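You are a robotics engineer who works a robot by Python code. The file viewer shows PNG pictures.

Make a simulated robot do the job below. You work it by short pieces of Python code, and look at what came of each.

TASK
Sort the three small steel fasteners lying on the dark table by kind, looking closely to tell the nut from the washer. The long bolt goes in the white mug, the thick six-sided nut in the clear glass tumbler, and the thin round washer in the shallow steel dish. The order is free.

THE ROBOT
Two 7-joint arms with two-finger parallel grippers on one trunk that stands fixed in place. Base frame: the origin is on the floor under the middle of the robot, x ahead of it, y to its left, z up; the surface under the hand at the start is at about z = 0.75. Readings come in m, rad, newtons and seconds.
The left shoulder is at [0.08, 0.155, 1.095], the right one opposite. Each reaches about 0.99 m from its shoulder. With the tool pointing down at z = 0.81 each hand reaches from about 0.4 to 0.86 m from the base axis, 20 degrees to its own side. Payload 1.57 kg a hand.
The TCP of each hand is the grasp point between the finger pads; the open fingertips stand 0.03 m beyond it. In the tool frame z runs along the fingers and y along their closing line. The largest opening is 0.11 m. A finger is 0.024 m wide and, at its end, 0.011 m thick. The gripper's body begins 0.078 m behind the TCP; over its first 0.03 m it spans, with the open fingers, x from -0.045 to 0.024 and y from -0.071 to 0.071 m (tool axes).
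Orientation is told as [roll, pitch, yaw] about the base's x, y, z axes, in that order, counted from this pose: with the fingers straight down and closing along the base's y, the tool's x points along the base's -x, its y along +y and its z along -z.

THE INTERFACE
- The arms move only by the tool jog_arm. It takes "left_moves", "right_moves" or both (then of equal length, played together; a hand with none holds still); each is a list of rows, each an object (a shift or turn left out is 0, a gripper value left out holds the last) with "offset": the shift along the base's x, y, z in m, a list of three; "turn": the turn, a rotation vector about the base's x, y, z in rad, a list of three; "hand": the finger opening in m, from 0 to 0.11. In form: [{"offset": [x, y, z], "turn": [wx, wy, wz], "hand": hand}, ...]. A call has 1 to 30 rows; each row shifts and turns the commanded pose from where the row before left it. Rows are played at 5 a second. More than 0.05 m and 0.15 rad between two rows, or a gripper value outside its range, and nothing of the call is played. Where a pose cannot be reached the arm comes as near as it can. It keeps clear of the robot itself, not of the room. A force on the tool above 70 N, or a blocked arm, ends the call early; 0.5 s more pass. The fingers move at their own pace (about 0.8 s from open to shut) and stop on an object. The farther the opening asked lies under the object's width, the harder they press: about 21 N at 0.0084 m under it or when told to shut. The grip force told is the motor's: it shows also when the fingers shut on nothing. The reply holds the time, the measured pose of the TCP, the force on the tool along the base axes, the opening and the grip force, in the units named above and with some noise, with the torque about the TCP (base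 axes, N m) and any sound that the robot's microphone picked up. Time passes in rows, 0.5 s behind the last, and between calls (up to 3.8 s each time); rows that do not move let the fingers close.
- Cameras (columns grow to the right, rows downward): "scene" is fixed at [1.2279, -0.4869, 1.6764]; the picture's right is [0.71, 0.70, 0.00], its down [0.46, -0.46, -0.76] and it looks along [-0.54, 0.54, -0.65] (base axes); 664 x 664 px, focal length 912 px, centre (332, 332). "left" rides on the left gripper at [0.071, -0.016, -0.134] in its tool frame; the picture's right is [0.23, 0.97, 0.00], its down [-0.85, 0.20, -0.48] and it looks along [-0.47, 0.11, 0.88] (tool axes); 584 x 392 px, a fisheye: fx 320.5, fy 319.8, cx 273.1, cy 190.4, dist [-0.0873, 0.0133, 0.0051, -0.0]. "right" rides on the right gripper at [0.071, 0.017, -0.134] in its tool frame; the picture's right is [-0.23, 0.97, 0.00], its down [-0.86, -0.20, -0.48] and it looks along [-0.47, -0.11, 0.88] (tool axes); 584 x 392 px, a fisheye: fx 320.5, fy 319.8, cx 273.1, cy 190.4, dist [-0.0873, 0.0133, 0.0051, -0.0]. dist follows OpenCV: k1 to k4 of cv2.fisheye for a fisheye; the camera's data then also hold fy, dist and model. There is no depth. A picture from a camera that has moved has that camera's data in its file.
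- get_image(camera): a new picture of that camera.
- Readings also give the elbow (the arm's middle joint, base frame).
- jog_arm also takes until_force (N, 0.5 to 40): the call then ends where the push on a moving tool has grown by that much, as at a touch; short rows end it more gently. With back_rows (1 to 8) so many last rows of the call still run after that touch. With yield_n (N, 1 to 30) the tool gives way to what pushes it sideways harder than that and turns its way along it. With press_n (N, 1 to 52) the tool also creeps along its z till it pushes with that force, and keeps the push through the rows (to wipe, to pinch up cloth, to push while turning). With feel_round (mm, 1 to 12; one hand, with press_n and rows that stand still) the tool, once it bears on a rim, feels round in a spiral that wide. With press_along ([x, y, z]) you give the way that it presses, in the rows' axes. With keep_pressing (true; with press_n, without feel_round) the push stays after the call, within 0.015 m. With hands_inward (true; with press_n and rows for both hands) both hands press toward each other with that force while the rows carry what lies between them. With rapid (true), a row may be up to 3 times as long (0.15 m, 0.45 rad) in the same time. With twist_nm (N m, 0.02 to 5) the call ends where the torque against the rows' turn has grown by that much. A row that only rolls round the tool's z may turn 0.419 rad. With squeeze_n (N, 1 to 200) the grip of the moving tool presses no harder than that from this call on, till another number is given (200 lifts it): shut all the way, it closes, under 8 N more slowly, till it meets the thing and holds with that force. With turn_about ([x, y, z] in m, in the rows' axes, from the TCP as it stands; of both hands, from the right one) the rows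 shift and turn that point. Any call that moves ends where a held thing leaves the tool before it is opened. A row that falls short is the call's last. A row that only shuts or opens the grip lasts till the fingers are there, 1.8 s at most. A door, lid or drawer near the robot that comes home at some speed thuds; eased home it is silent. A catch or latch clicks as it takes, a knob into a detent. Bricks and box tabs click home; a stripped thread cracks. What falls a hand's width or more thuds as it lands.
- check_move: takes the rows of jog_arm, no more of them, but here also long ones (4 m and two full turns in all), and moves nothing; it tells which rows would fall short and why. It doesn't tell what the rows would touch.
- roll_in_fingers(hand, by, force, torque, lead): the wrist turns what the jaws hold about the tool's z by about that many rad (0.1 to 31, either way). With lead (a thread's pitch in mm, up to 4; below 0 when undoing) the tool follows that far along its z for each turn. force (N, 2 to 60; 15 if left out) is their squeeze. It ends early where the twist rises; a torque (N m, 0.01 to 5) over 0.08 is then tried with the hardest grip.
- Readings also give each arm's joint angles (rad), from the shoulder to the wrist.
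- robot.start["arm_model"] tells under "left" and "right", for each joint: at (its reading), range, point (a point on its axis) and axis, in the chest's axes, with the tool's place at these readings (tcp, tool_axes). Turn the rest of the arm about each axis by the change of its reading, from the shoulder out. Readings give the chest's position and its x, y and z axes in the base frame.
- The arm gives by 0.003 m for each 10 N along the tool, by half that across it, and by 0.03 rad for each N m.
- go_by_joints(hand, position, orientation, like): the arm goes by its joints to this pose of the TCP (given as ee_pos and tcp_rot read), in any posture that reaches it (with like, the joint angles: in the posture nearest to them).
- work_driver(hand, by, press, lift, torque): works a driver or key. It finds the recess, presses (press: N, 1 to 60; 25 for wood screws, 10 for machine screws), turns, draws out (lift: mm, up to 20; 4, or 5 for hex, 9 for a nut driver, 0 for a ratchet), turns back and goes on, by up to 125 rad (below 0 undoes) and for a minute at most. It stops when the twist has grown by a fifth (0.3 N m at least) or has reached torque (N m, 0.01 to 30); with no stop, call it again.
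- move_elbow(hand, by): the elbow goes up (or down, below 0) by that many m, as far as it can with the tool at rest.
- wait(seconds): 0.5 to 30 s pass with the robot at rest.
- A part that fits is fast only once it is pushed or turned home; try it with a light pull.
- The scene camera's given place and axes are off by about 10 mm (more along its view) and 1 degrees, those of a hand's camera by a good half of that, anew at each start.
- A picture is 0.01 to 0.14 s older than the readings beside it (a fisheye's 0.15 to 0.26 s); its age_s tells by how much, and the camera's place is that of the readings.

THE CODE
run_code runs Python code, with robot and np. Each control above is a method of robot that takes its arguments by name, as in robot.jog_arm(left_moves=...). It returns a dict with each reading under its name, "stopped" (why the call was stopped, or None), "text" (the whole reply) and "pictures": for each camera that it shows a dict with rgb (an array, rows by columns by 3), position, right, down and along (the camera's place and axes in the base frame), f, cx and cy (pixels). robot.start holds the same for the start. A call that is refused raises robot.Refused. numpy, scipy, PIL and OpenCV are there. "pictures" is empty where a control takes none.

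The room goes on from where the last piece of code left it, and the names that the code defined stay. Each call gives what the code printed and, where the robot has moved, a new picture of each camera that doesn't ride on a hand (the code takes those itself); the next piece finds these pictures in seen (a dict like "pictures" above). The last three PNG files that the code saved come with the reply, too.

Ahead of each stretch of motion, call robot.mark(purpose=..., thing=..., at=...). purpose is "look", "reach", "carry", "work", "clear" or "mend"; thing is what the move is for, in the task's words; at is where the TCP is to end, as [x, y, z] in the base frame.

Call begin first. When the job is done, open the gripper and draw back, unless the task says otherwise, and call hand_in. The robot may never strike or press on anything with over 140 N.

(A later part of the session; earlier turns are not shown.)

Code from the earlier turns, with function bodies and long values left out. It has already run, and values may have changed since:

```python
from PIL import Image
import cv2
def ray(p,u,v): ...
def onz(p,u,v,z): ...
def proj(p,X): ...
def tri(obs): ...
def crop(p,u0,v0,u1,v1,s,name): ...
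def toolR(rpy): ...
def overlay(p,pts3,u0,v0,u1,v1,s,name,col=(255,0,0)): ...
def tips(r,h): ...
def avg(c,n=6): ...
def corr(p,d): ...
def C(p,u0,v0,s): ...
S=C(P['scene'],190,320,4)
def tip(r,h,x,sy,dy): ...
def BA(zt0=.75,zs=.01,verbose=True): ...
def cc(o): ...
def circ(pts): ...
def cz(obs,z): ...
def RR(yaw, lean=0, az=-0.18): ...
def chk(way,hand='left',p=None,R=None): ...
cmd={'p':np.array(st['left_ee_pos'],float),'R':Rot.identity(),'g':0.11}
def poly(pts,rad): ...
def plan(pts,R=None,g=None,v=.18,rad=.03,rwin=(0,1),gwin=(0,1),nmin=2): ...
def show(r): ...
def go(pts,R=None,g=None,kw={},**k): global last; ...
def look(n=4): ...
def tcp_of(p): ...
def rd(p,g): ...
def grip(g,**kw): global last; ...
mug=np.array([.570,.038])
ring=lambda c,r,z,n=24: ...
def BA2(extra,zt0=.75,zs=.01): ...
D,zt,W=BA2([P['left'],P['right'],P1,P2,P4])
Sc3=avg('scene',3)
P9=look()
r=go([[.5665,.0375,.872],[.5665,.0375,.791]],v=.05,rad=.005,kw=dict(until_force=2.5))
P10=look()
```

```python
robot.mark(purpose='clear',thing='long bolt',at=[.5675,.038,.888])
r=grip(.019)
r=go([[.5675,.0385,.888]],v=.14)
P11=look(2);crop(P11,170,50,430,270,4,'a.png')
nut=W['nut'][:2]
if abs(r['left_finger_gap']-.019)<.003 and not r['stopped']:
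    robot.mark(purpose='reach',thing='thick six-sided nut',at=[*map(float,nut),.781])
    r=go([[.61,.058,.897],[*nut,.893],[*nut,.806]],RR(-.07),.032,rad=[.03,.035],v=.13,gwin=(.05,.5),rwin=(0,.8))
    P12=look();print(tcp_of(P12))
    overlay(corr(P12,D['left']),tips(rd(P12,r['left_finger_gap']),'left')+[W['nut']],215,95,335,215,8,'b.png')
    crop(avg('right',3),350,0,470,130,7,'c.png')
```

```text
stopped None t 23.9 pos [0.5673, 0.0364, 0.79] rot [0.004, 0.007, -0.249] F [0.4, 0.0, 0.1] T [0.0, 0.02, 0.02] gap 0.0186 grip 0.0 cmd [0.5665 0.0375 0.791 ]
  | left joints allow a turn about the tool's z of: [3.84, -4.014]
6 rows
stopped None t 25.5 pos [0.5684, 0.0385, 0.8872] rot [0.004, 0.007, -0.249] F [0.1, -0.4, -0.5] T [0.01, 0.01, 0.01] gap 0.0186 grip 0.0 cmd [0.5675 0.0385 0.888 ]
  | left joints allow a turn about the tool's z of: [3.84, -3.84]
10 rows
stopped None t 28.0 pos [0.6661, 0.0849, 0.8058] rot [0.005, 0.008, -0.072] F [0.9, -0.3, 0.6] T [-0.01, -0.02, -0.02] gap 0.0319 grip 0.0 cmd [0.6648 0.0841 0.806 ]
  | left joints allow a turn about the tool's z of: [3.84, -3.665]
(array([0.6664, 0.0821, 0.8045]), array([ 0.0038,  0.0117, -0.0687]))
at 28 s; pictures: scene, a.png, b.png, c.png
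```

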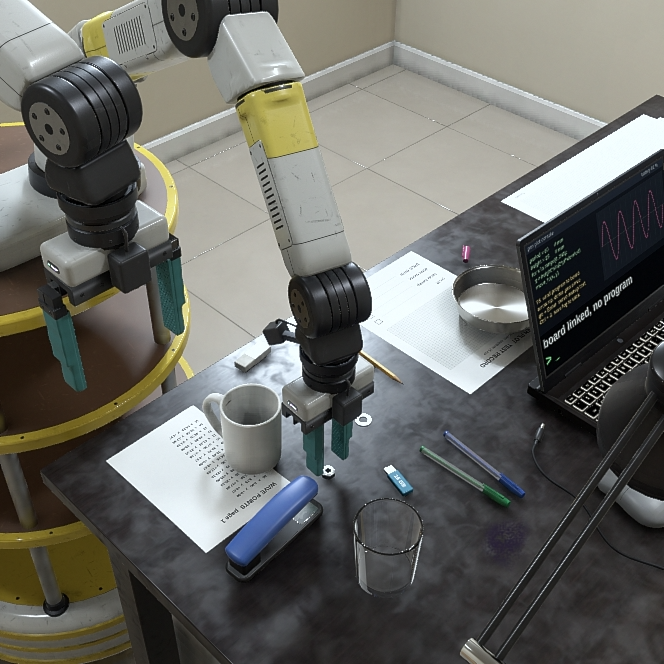

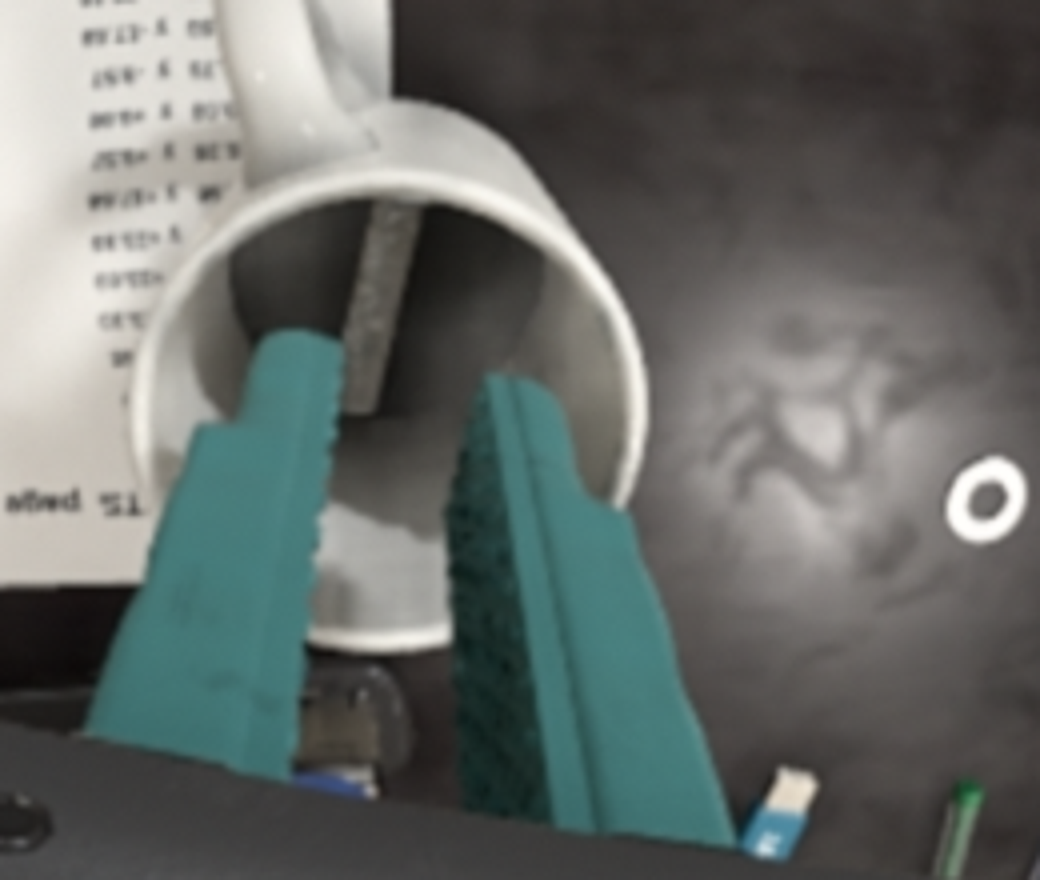

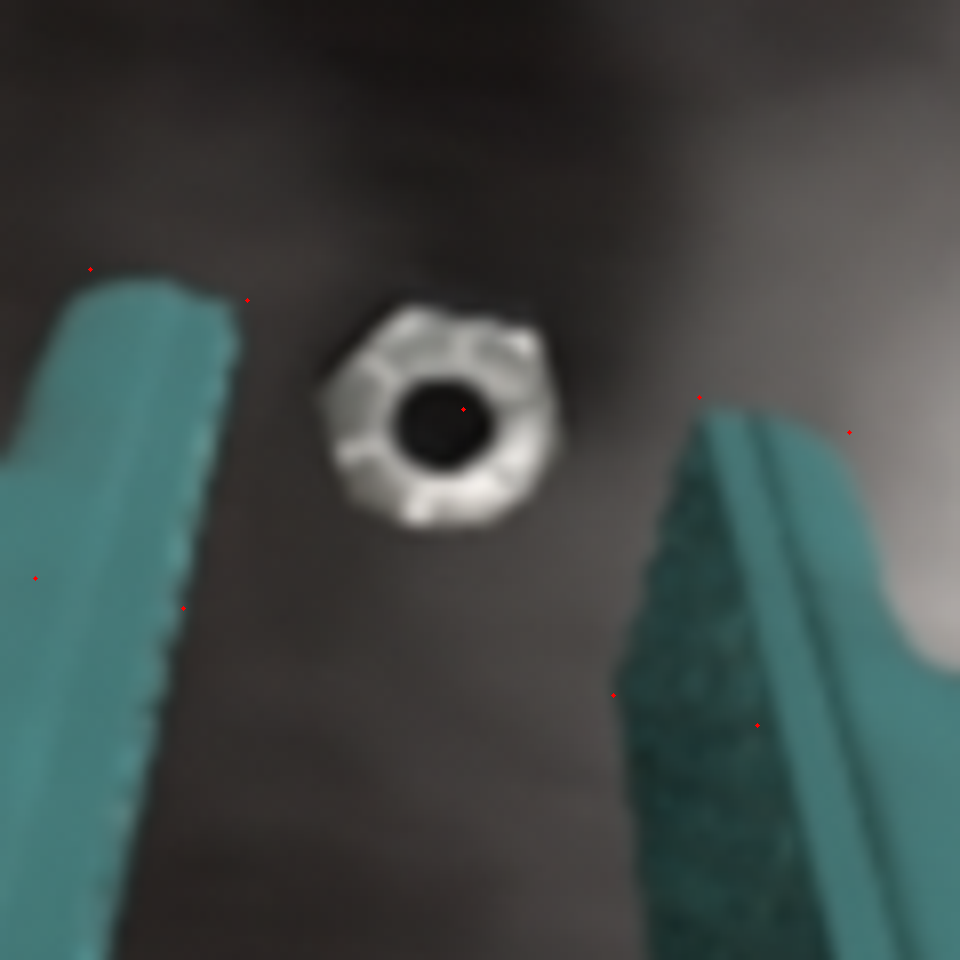

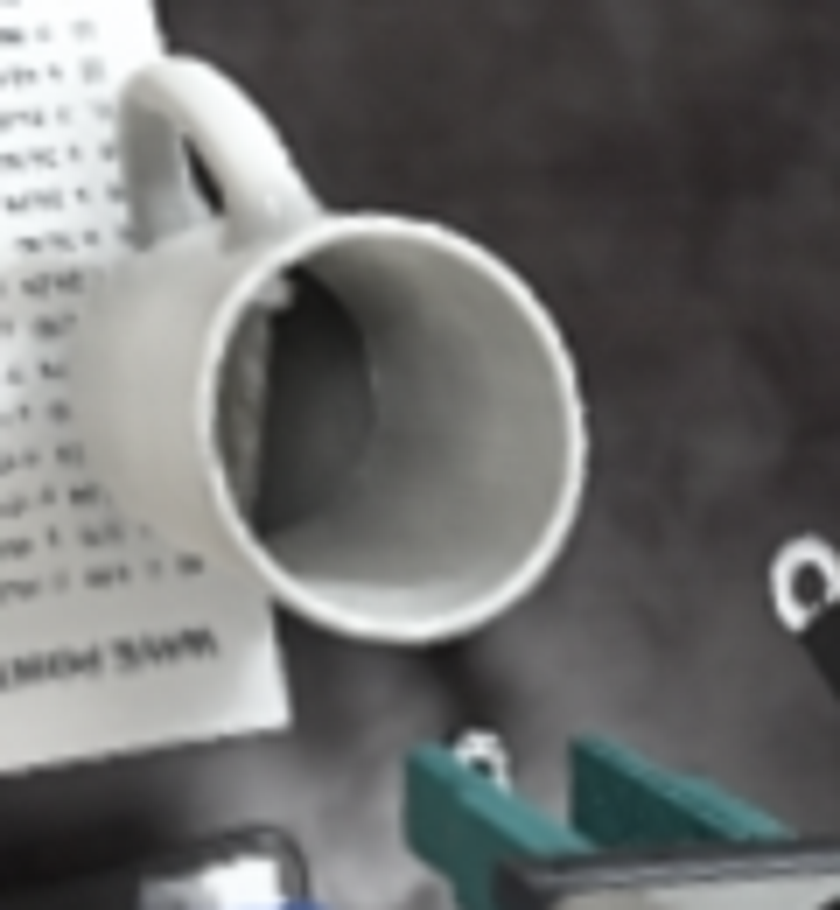

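```python
N=C(P12,215,95,8)
c=onz(*cc(N(443,422)),.758);print(c)
V=[onz(*cc(N(*a)),.757) for a in[(318,398),(410,303),(534,327),(567,440),(485,530),(355,505)]]
cm=np.mean(V,0);print(cm)
for v in V: d=v-cm;print(np.degrees(np.arctan2(d[1],d[0])),np.degrees(np.arctan2(d[1],d[0]))%60,np.hypot(*d[:2]))
# top view of the nut
pc=corr(P12,D['left']);g=np.linspace(-.02,.02,200)
mp=np.array([[proj(pc,[c[0]+a,c[1]+b,.7575]) for b in g] for a in g],np.float32)
im=cv2.remap(P12['rgb'],mp[...,0],mp[...,1],cv2.INTER_CUBIC)
Image.fromarray((255*(im/255.)**.55).astype(np.uint8)).resize((800,800),Image.BICUBIC).save('a.png')
crop(P12,0,0,584,392,2,'b.png')
```

```text
[0.6661 0.0828 0.758 ]
[0.6661 0.0829 0.757 ]
-90.98390442978169 29.01609557021831 0.009836202640964221
-155.46526885118627 24.534731148813734 0.009717680921180943
146.64771816724377 26.647718167243767 0.010033372914746172
87.95795300433574 27.957953004335735 0.009578956669078605
27.351714405927037 27.351714405927037 0.009913286075298927
-35.006654109116255 24.993345890883745 0.01006460712885646
at 28 s; pictures: a.png, b.png
```

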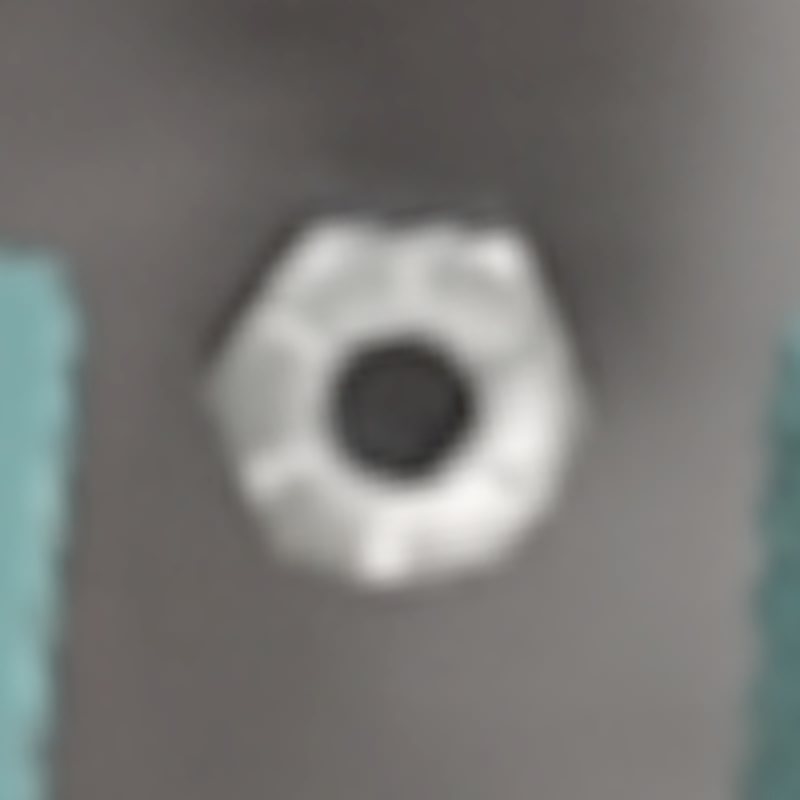

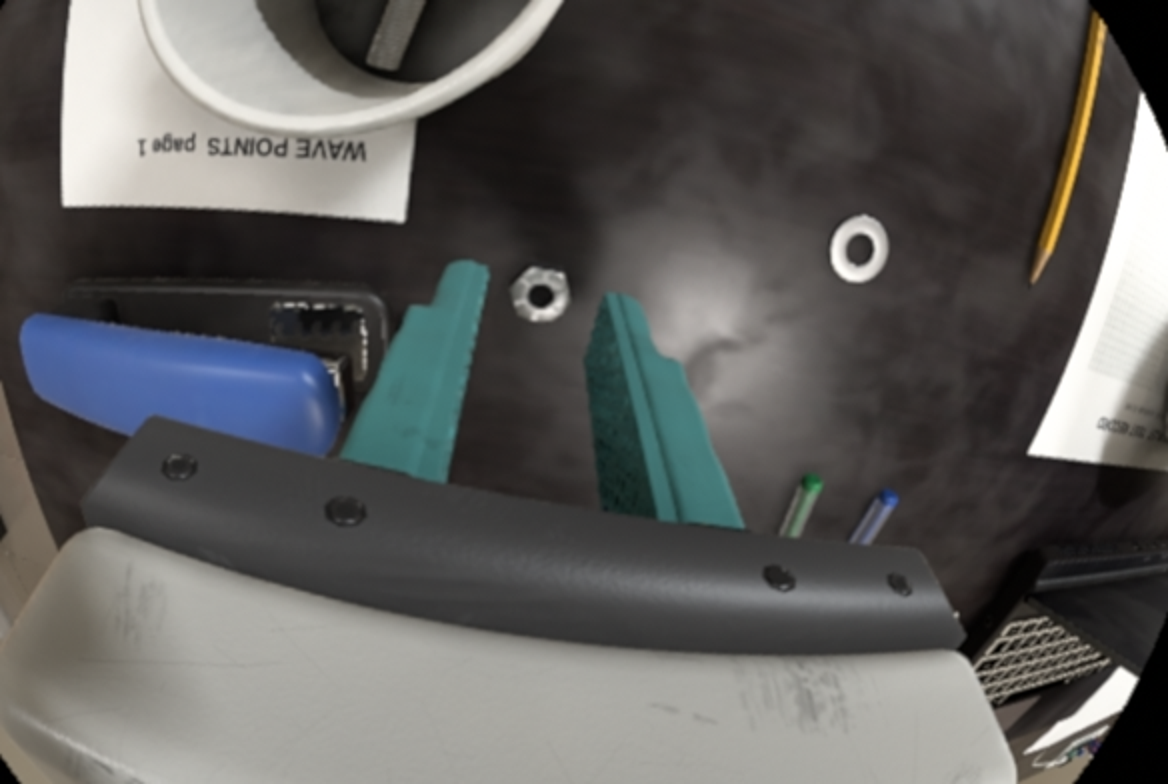

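```python
robot.mark(purpose='reach',thing='thick six-sided nut',at=[.666,.083,.7805])
dy=-.576+.07
rows=[{'offset':[0,.0002,-.005],'turn':[0,0,dy/4]}]*4+[{'offset':[0,0,-.002]}]+[{'offset':[0,0,-.001]}]*7
r=robot.jog_arm(left_moves=rows,until_force=2.5);last=r;cmd['R']=RR(-.576)
cmd['p']=cmd['p']+np.sum([a['offset'] for a in rows],0)
if r['stopped']: cmd['p'][2]=r['left_ee_pos'][2]
show(r)
P13=look();print(tcp_of(P13))
overlay(corr(P13,D['left']),tips(rd(P13,r['left_finger_gap']),'left')+[c],215,95,335,215,8,'a.png')
```

```text
stopped stopped in row 10 (left hand): the force on the tool changed by as much as was asked; the commanded pose now lies on the row's line, as far along as the tool got t 30.5 pos [0.6665, 0.0852, 0.7797] rot [-0.002, 0.007, -0.577] F [-0.3, -0.3, 0.5] T [0.01, 0.01, 0.01] gap 0.0319 grip 0.0 cmd [0.6648 0.0849 0.7797]
  | left joints allow a turn about the tool's z of: [3.316, -4.189]
  | stopped in row 10 (left hand): the force on the tool changed by as much as was asked; the commanded pose now lies on the row's line, as far along as the tool got
(array([0.6657, 0.0826, 0.7798]), array([-0.0028,  0.0108, -0.5769]))
at 30 s; pictures: scene, a.png
```

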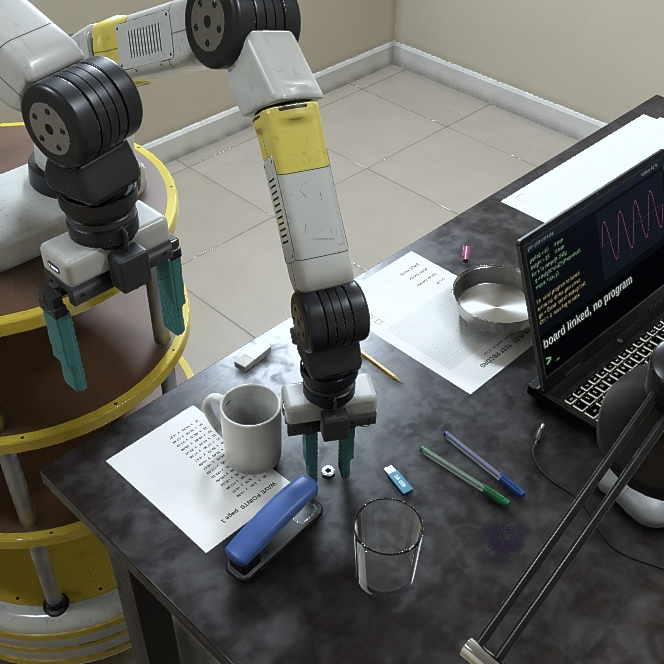

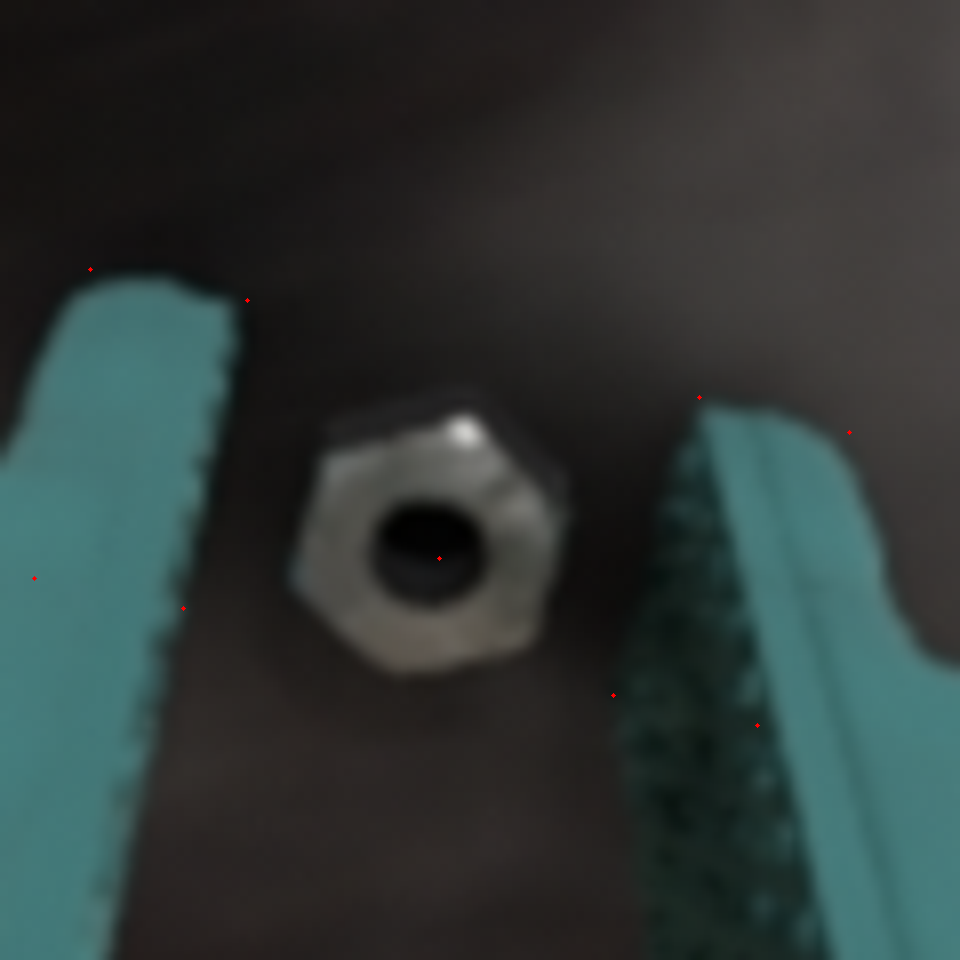

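```python
r=robot.jog_arm(left_moves=[{'hand':0.0},{}]);cmd['g']=0;show(r)
P14=look(2);crop(P14,215,95,335,215,8,'a.png')
print('glass base',cz([S(675,1050),S(720,1097),S(780,1110),S(840,1096),S(887,1052)],.7505))
for z in(.835,.84,.845): print('glass rim',z,cz([S(654,830),S(790,711),S(936,825),S(800,940),S(700,915),S(890,745)],z))
glass=np.array([.821,.024]);Rg=RR(-.3,.06,-.25)
rows,X,_=plan([[*cmd['p'][:2],.895],[*glass,.886]],Rg,rad=.075,v=.14,rwin=(.15,.9))
print(X)
print(robot.check_move(left_moves=rows+[{'offset':[0,0,-.045]}]*2)['text'])
```

```text
stopped None t 31.4 pos [0.6661, 0.0838, 0.7801] rot [-0.002, 0.007, -0.577] F [-0.8, 0.2, 1.8] T [0.01, 0.0, 0.02] gap 0.0157 grip 20.8 cmd [0.6648 0.0849 0.7797]
  | left joints allow a turn about the tool's z of: [3.316, -4.189]
glass base (array([0.8213, 0.0236]), np.float64(0.0344), np.float64(0.0004))
glass rim 0.835 (array([0.8192, 0.027 ]), np.float64(0.0406), np.float64(0.0007))
glass rim 0.84 (array([0.8216, 0.024 ]), np.float64(0.0403), np.float64(0.0007))
glass rim 0.845 (array([0.824, 0.021]), np.float64(0.0401), np.float64(0.0007))
[[0.6648 0.0849 0.7797]
 [0.6648 0.0849 0.7863]
 [0.6648 0.0849 0.8045]
 [0.6651 0.0848 0.8293]
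 [0.6698 0.083  0.8543]
 [0.6827 0.0779 0.8756]
 [0.7035 0.0698 0.8878]
 [0.7271 0.0606 0.8912]
 [0.751  0.0513 0.89  ]
 [0.7749 0.042  0.8887]
 [0.7979 0.033  0.8873]
 [0.8148 0.0264 0.8864]
 [0.821  0.024  0.886 ]]
every row is in reach
at 31 s; pictures: scene, a.png
```

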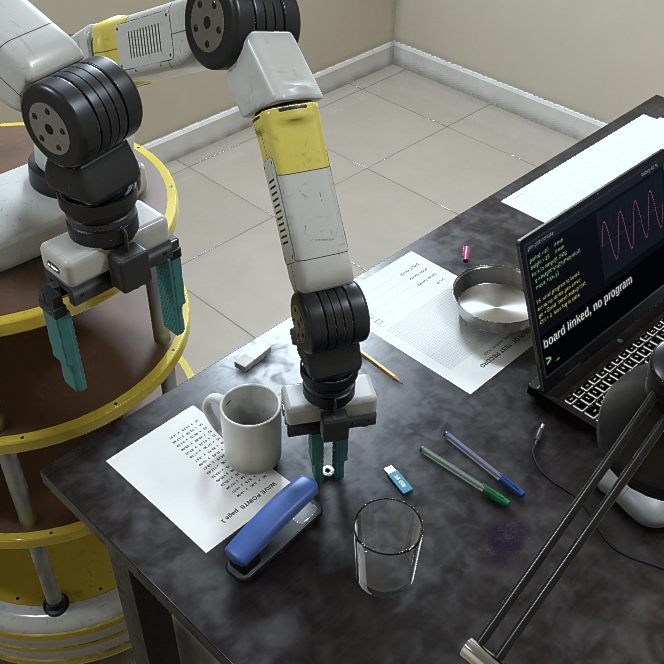

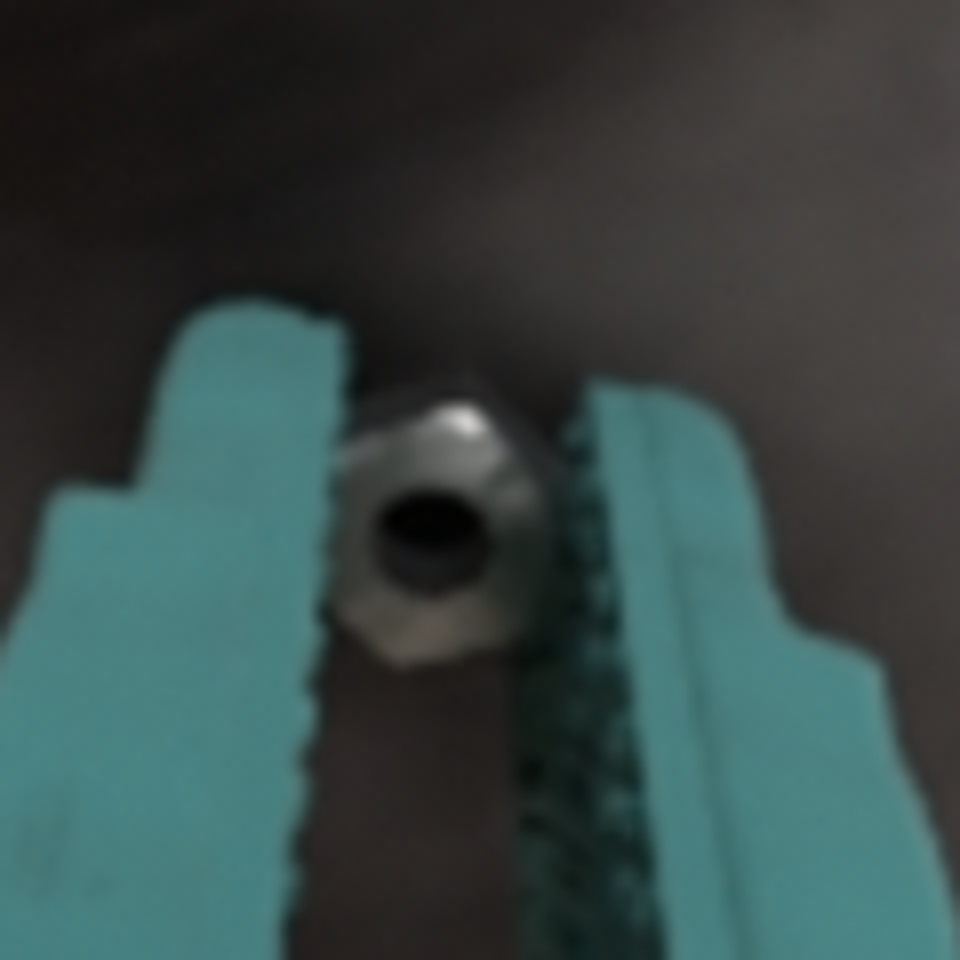

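```python
robot.mark(purpose='carry',thing='thick six-sided nut',at=[.821,.024,.797])
r=robot.jog_arm(left_moves=rows+[{}]);cmd['p']=X[-1].copy();cmd['R']=Rg;show(r)
P15=look();print(tcp_of(P15))
overlay(corr(P15,D['left']),ring(glass,.0403,.84)+ring(glass,.0344,.7505),170,40,410,270,5,'a.png')
Sc4=avg('scene',3);Sc4['cam']='scene';crop(Sc4,330,450,450,610,6,'b.png')
R4=avg('right',3);R4['cam']='right';crop(R4,340,150,480,280,6,'c.png')
```

```text
stopped None t 34.3 pos [0.8242, 0.0239, 0.8888] rot [0.001, -0.051, -0.303] F [0.0, 0.6, 1.0] T [0.0, 0.0, 0.02] gap 0.0157 grip 20.6 cmd [0.821 0.024 0.886]
  | left joints allow a turn about the tool's z of: [2.967, -3.142]
(array([0.8256, 0.0219, 0.8891]), array([ 0.0016, -0.0493, -0.3005]))
at 34 s; pictures: scene, a.png, b.png, c.png
```

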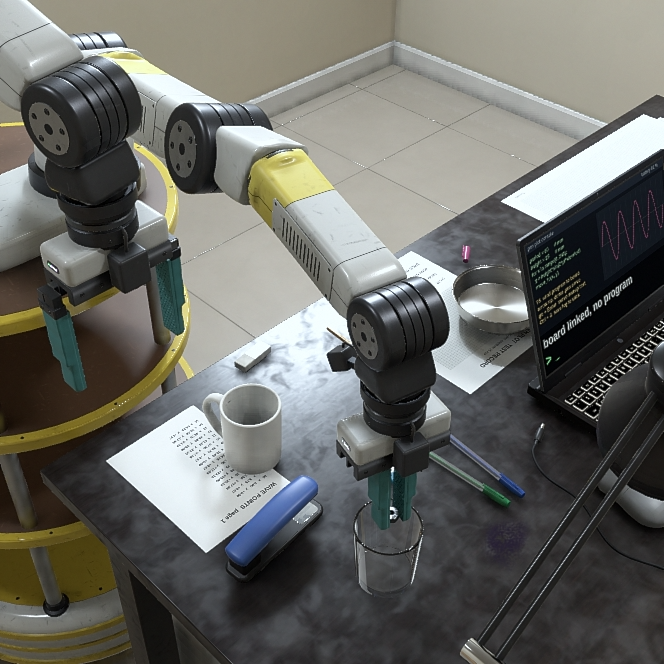

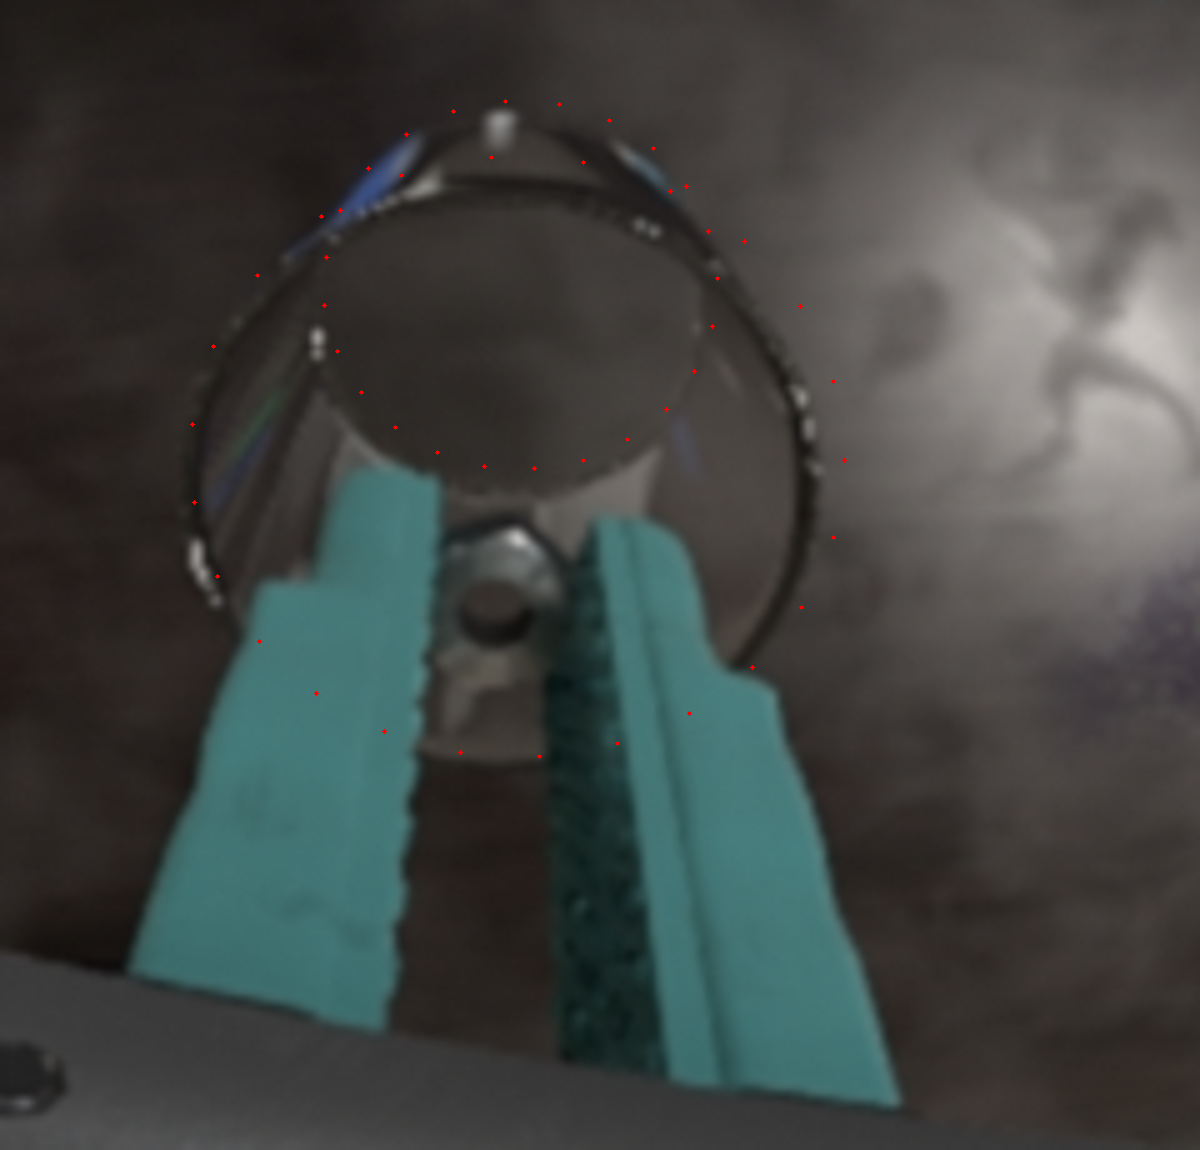

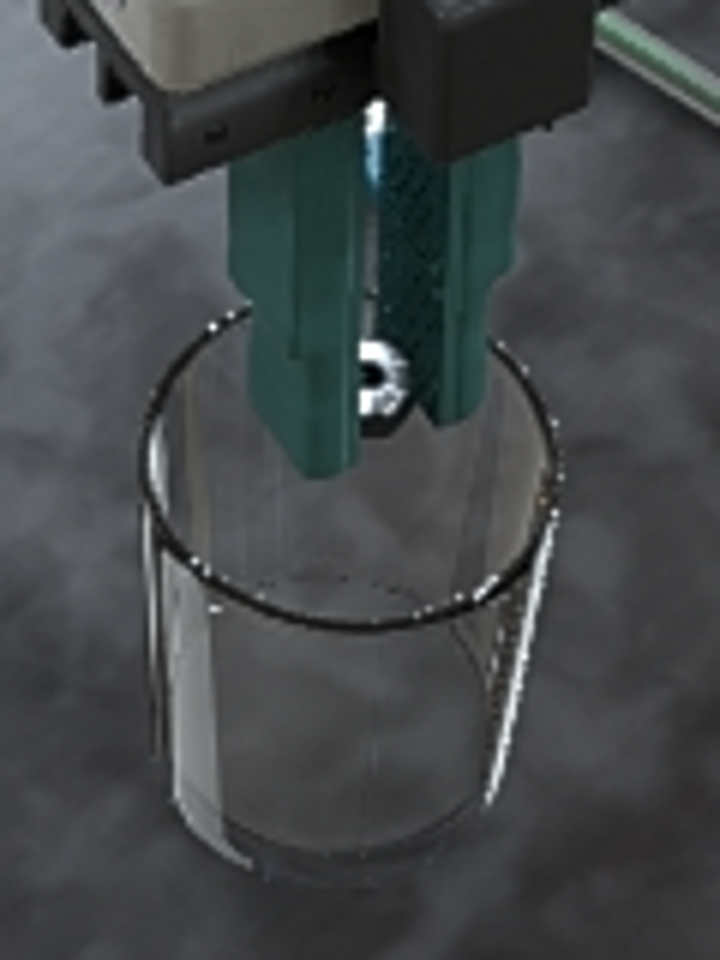

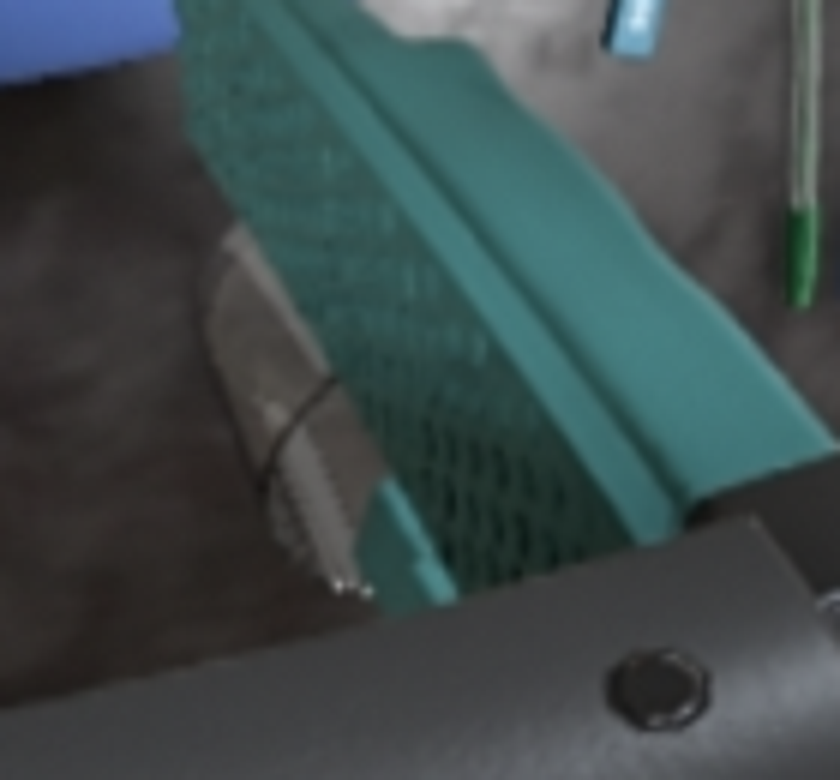

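```python
robot.mark(purpose='carry',thing='thick six-sided nut',at=[.822,.024,.794])
r=go([[.8195,.024,.872],[.8195,.024,.792]],v=.05,rad=.005,kw=dict(until_force=2.5))
P16=look();print(tcp_of(P16))
crop(P16,110,20,450,290,3,'a.png')
crop(avg('scene',3),330,470,450,610,6,'b.png')
```

```text
12 rows
stopped None t 39.2 pos [0.8193, 0.025, 0.7919] rot [0.003, -0.051, -0.303] F [1.1, -0.1, 0.8] T [0.01, 0.01, 0.0] gap 0.0157 grip 21.1 cmd [0.8195 0.024  0.792 ]
  | left joints allow a turn about the tool's z of: [2.967, -3.142]
(array([0.8196, 0.0221, 0.7917]), array([ 0.0027, -0.0483, -0.3011]))
at 39 s; pictures: scene, a.png, b.png
```

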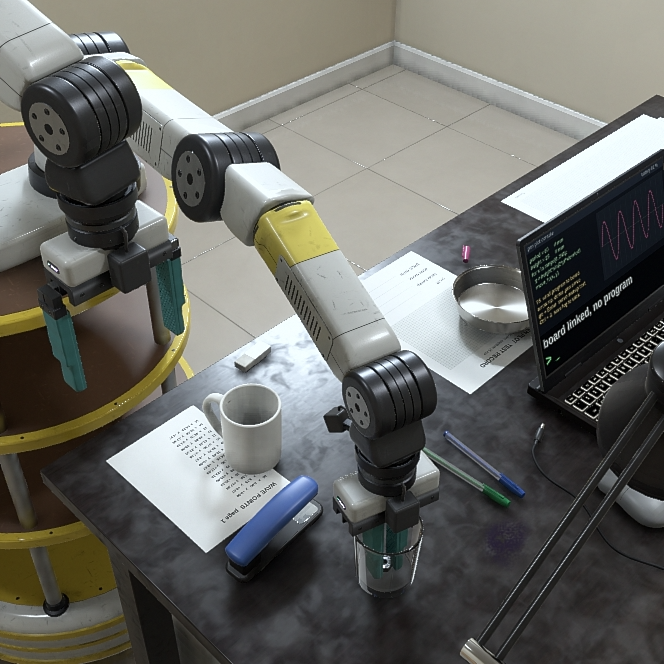

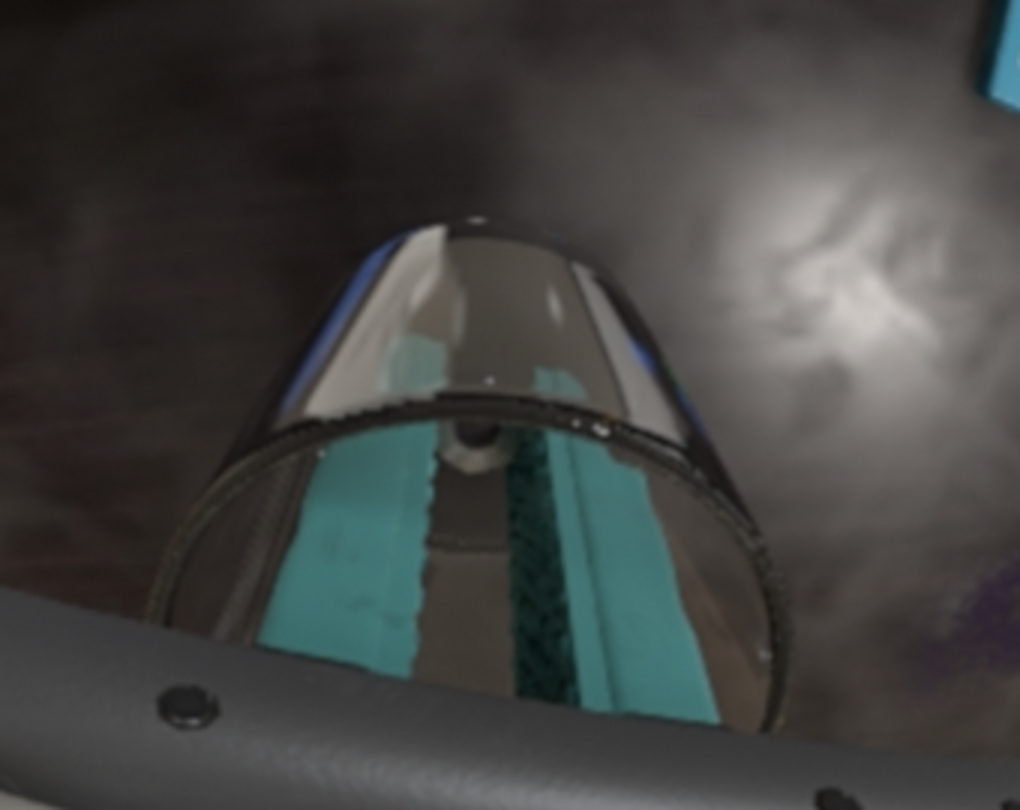

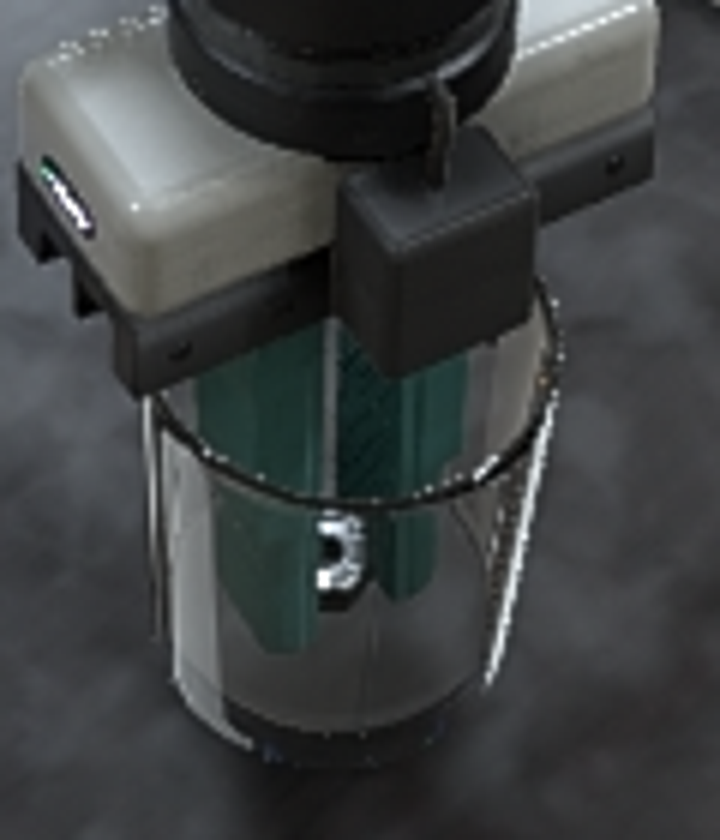

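```python
robot.mark(purpose='clear',thing='thick six-sided nut',at=[.821,.024,.888])
r=grip(.022)
r=go([[.8205,.024,.888]],v=.13)
P17=look(2);crop(P17,170,40,410,270,4,'a.png')
wa=W['washer'][:2]
if abs(r['left_finger_gap']-.022)<.003 and not r['stopped']:
    robot.mark(purpose='reach',thing='thin round washer',at=[*map(float,wa),.780])
    rows,X,Rw=plan([[.765,.072,.895],[*wa,.865],[*wa,.80]],RR(-.15),.038,rad=[.04,.05],v=.17,gwin=(.1,.6),rwin=(.05,.8))
    r=robot.jog_arm(left_moves=rows+[{}]);cmd.update(p=X[-1].copy(),R=Rw,g=.038);show(r)
    P18=look();print(tcp_of(P18))
    overlay(corr(P18,D['left']),tips(rd(P18,r['left_finger_gap']),'left')+[W['washer']],205,85,345,225,7,'b.png')
    crop(avg('scene',3),330,470,450,610,6,'c.png')
```

```text
stopped None t 40.0 pos [0.8192, 0.0245, 0.7918] rot [0.001, -0.051, -0.303] F [0.8, -0.5, -0.1] T [0.0, 0.0, -0.02] gap 0.022 grip 0.1 cmd [0.8195 0.024  0.792 ]
  | left joints allow a turn about the tool's z of: [2.967, -3.142]
6 rows
stopped None t 41.6 pos [0.8204, 0.0239, 0.8883] rot [0.001, -0.051, -0.303] F [0.0, 0.4, 0.0] T [0.0, -0.01, -0.04] gap 0.022 grip 0.1 cmd [0.8205 0.024  0.888 ]
  | left joints allow a turn about the tool's z of: [2.967, -3.142]
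stopped None t 45.1 pos [0.6292, 0.1867, 0.8022] rot [-0.002, 0.004, -0.149] F [0.1, -0.4, 0.1] T [-0.01, 0.02, -0.02] gap 0.0377 grip 0.1 cmd [0.63   0.1881 0.8   ]
  | left joints allow a turn about the tool's z of: [3.665, -4.014]
(array([0.6297, 0.1859, 0.8018]), array([-0.0009,  0.0085, -0.148 ]))
at 45 s; pictures: scene, a.png, b.png, c.png
```

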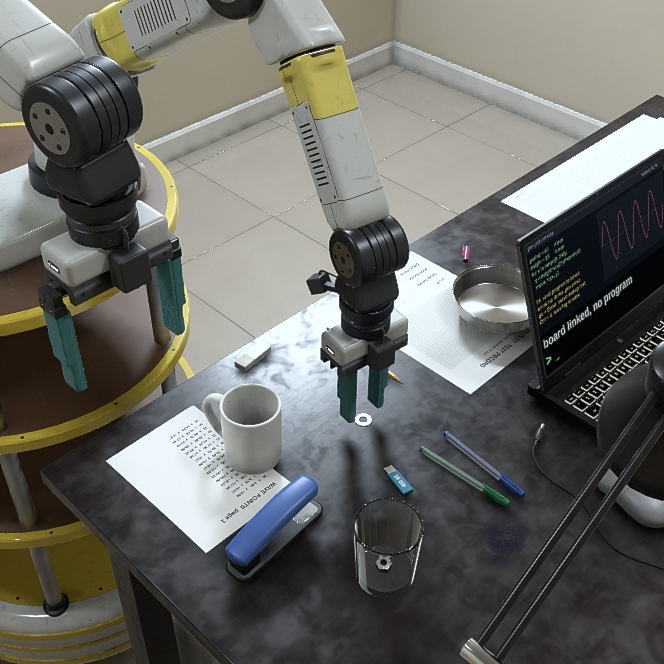

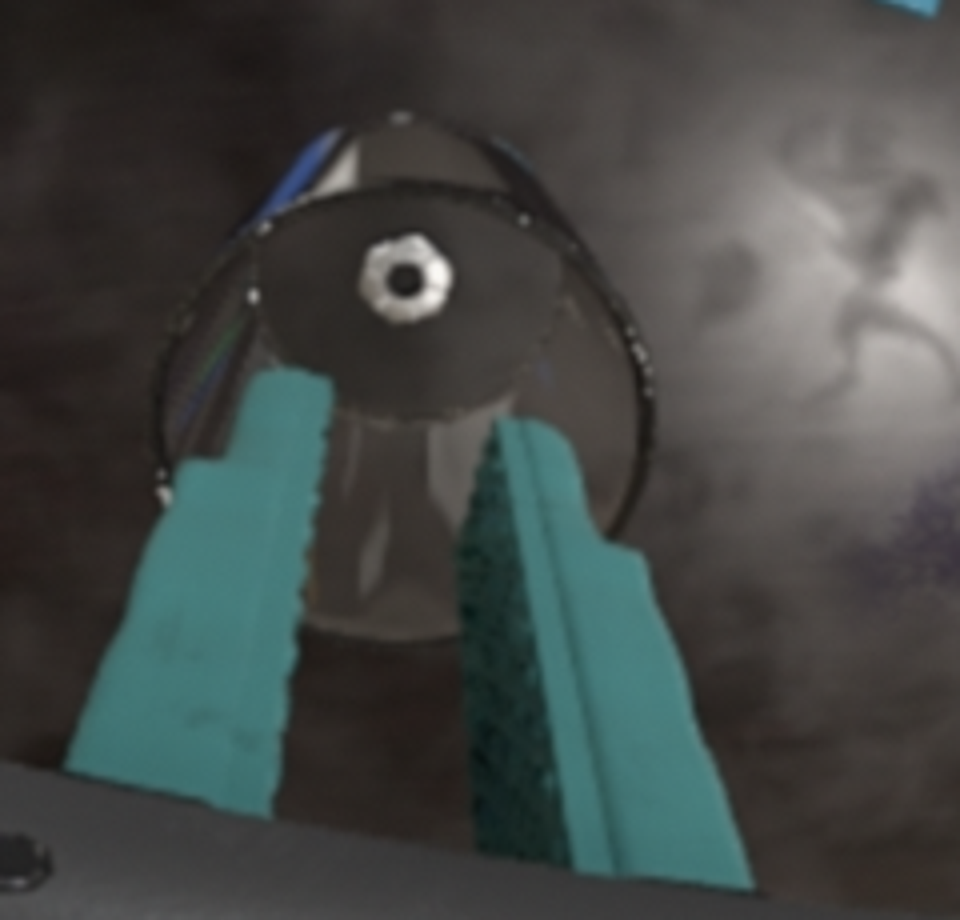

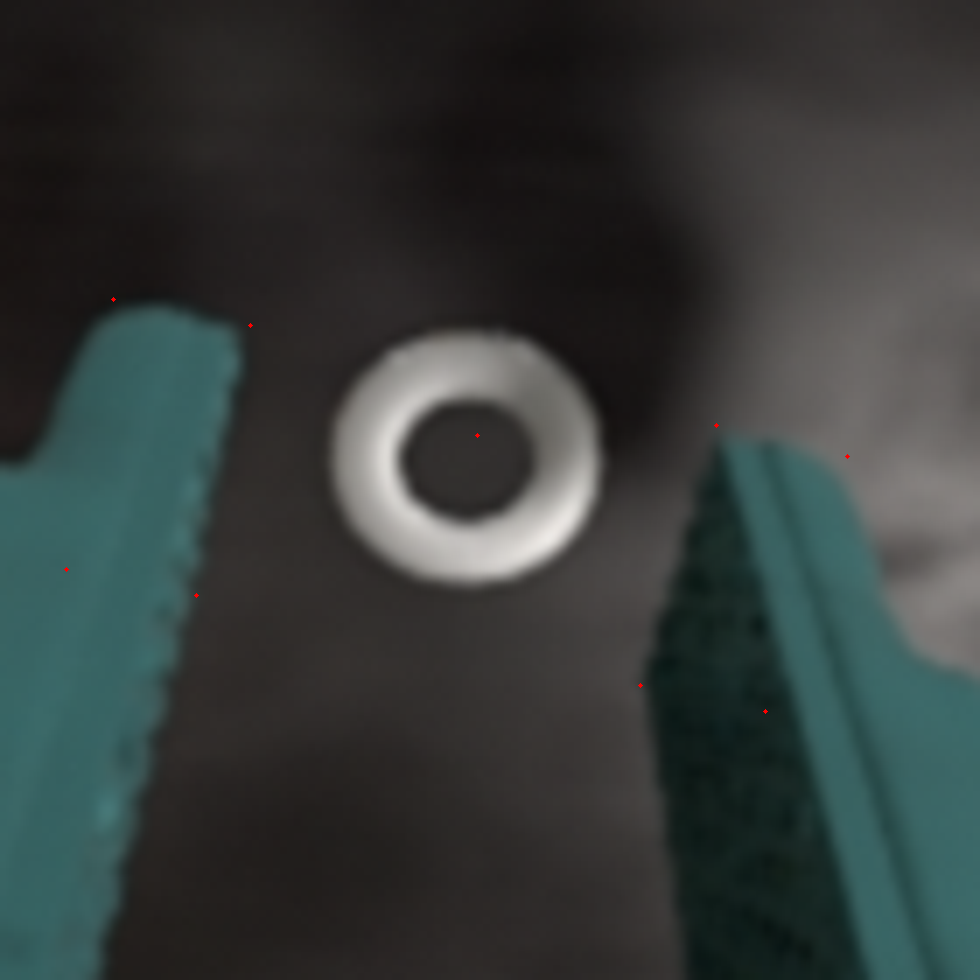

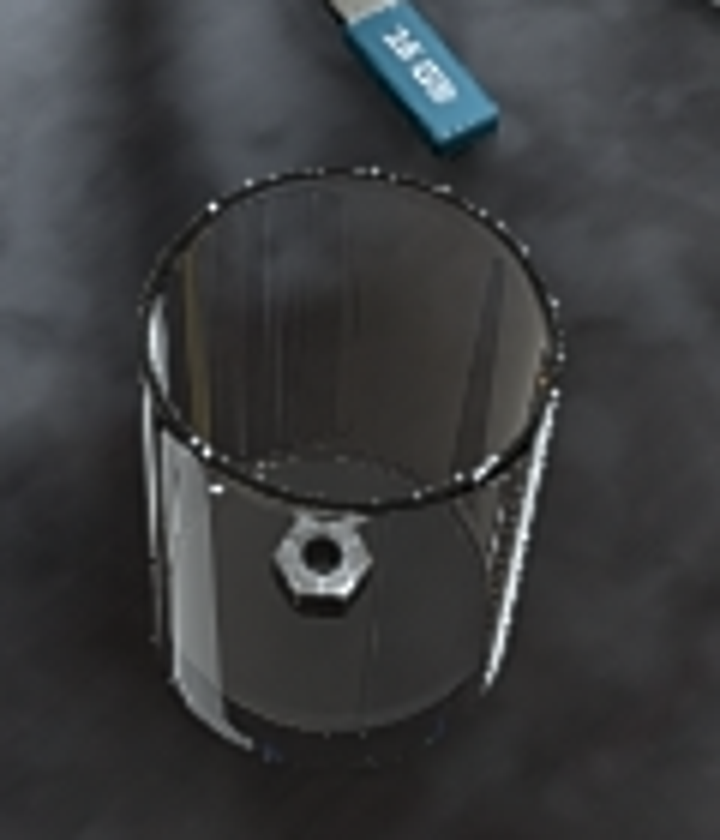

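```python
Wc=C(P18,205,85,7)
cw=cz([Wc(330,458),Wc(468,328),Wc(603,460),Wc(468,588)],.7525);print(cw)
t,e=tcp_of(P18);d=cw[0]-t[:2];print(d)
rows=[{'offset':[d[0]/3,d[1]/3,-.005]}]*3+[{'offset':[0,0,-.003]}]+[{'offset':[0,0,-.001]}]*8
r=robot.jog_arm(left_moves=rows,until_force=2.5);last=r
cmd['p']=cmd['p']+np.sum([a['offset'] for a in rows],0)
if r['stopped']: cmd['p'][2]=r['left_ee_pos'][2]
show(r)
P19=look();print(tcp_of(P19))
overlay(corr(P19,D['left']),tips(rd(P19,r['left_finger_gap']),'left'),205,85,345,225,7,'a.png')
```

```text
(array([0.6326, 0.1874]), np.float64(0.0123), np.float64(0.0002))
[0.0029 0.0015]
stopped stopped in row 10 (left hand): the force on the tool changed by as much as was asked; the commanded pose now lies on the row's line, as far along as the tool got t 47.5 pos [0.6343, 0.1902, 0.7807] rot [-0.002, 0.004, -0.149] F [-0.7, -0.2, 0.0] T [0.01, 0.04, 0.02] gap 0.0377 grip 0.1 cmd [0.633  0.1896 0.7807]
  | left joints allow a turn about the tool's z of: [3.665, -4.014]
  | stopped in row 10 (left hand): the force on the tool changed by as much as was asked; the commanded pose now lies on the row's line, as far along as the tool got
(array([0.6338, 0.1878, 0.7794]), array([-0.0008,  0.0074, -0.1474]))
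at 48 s; pictures: scene, a.png
```

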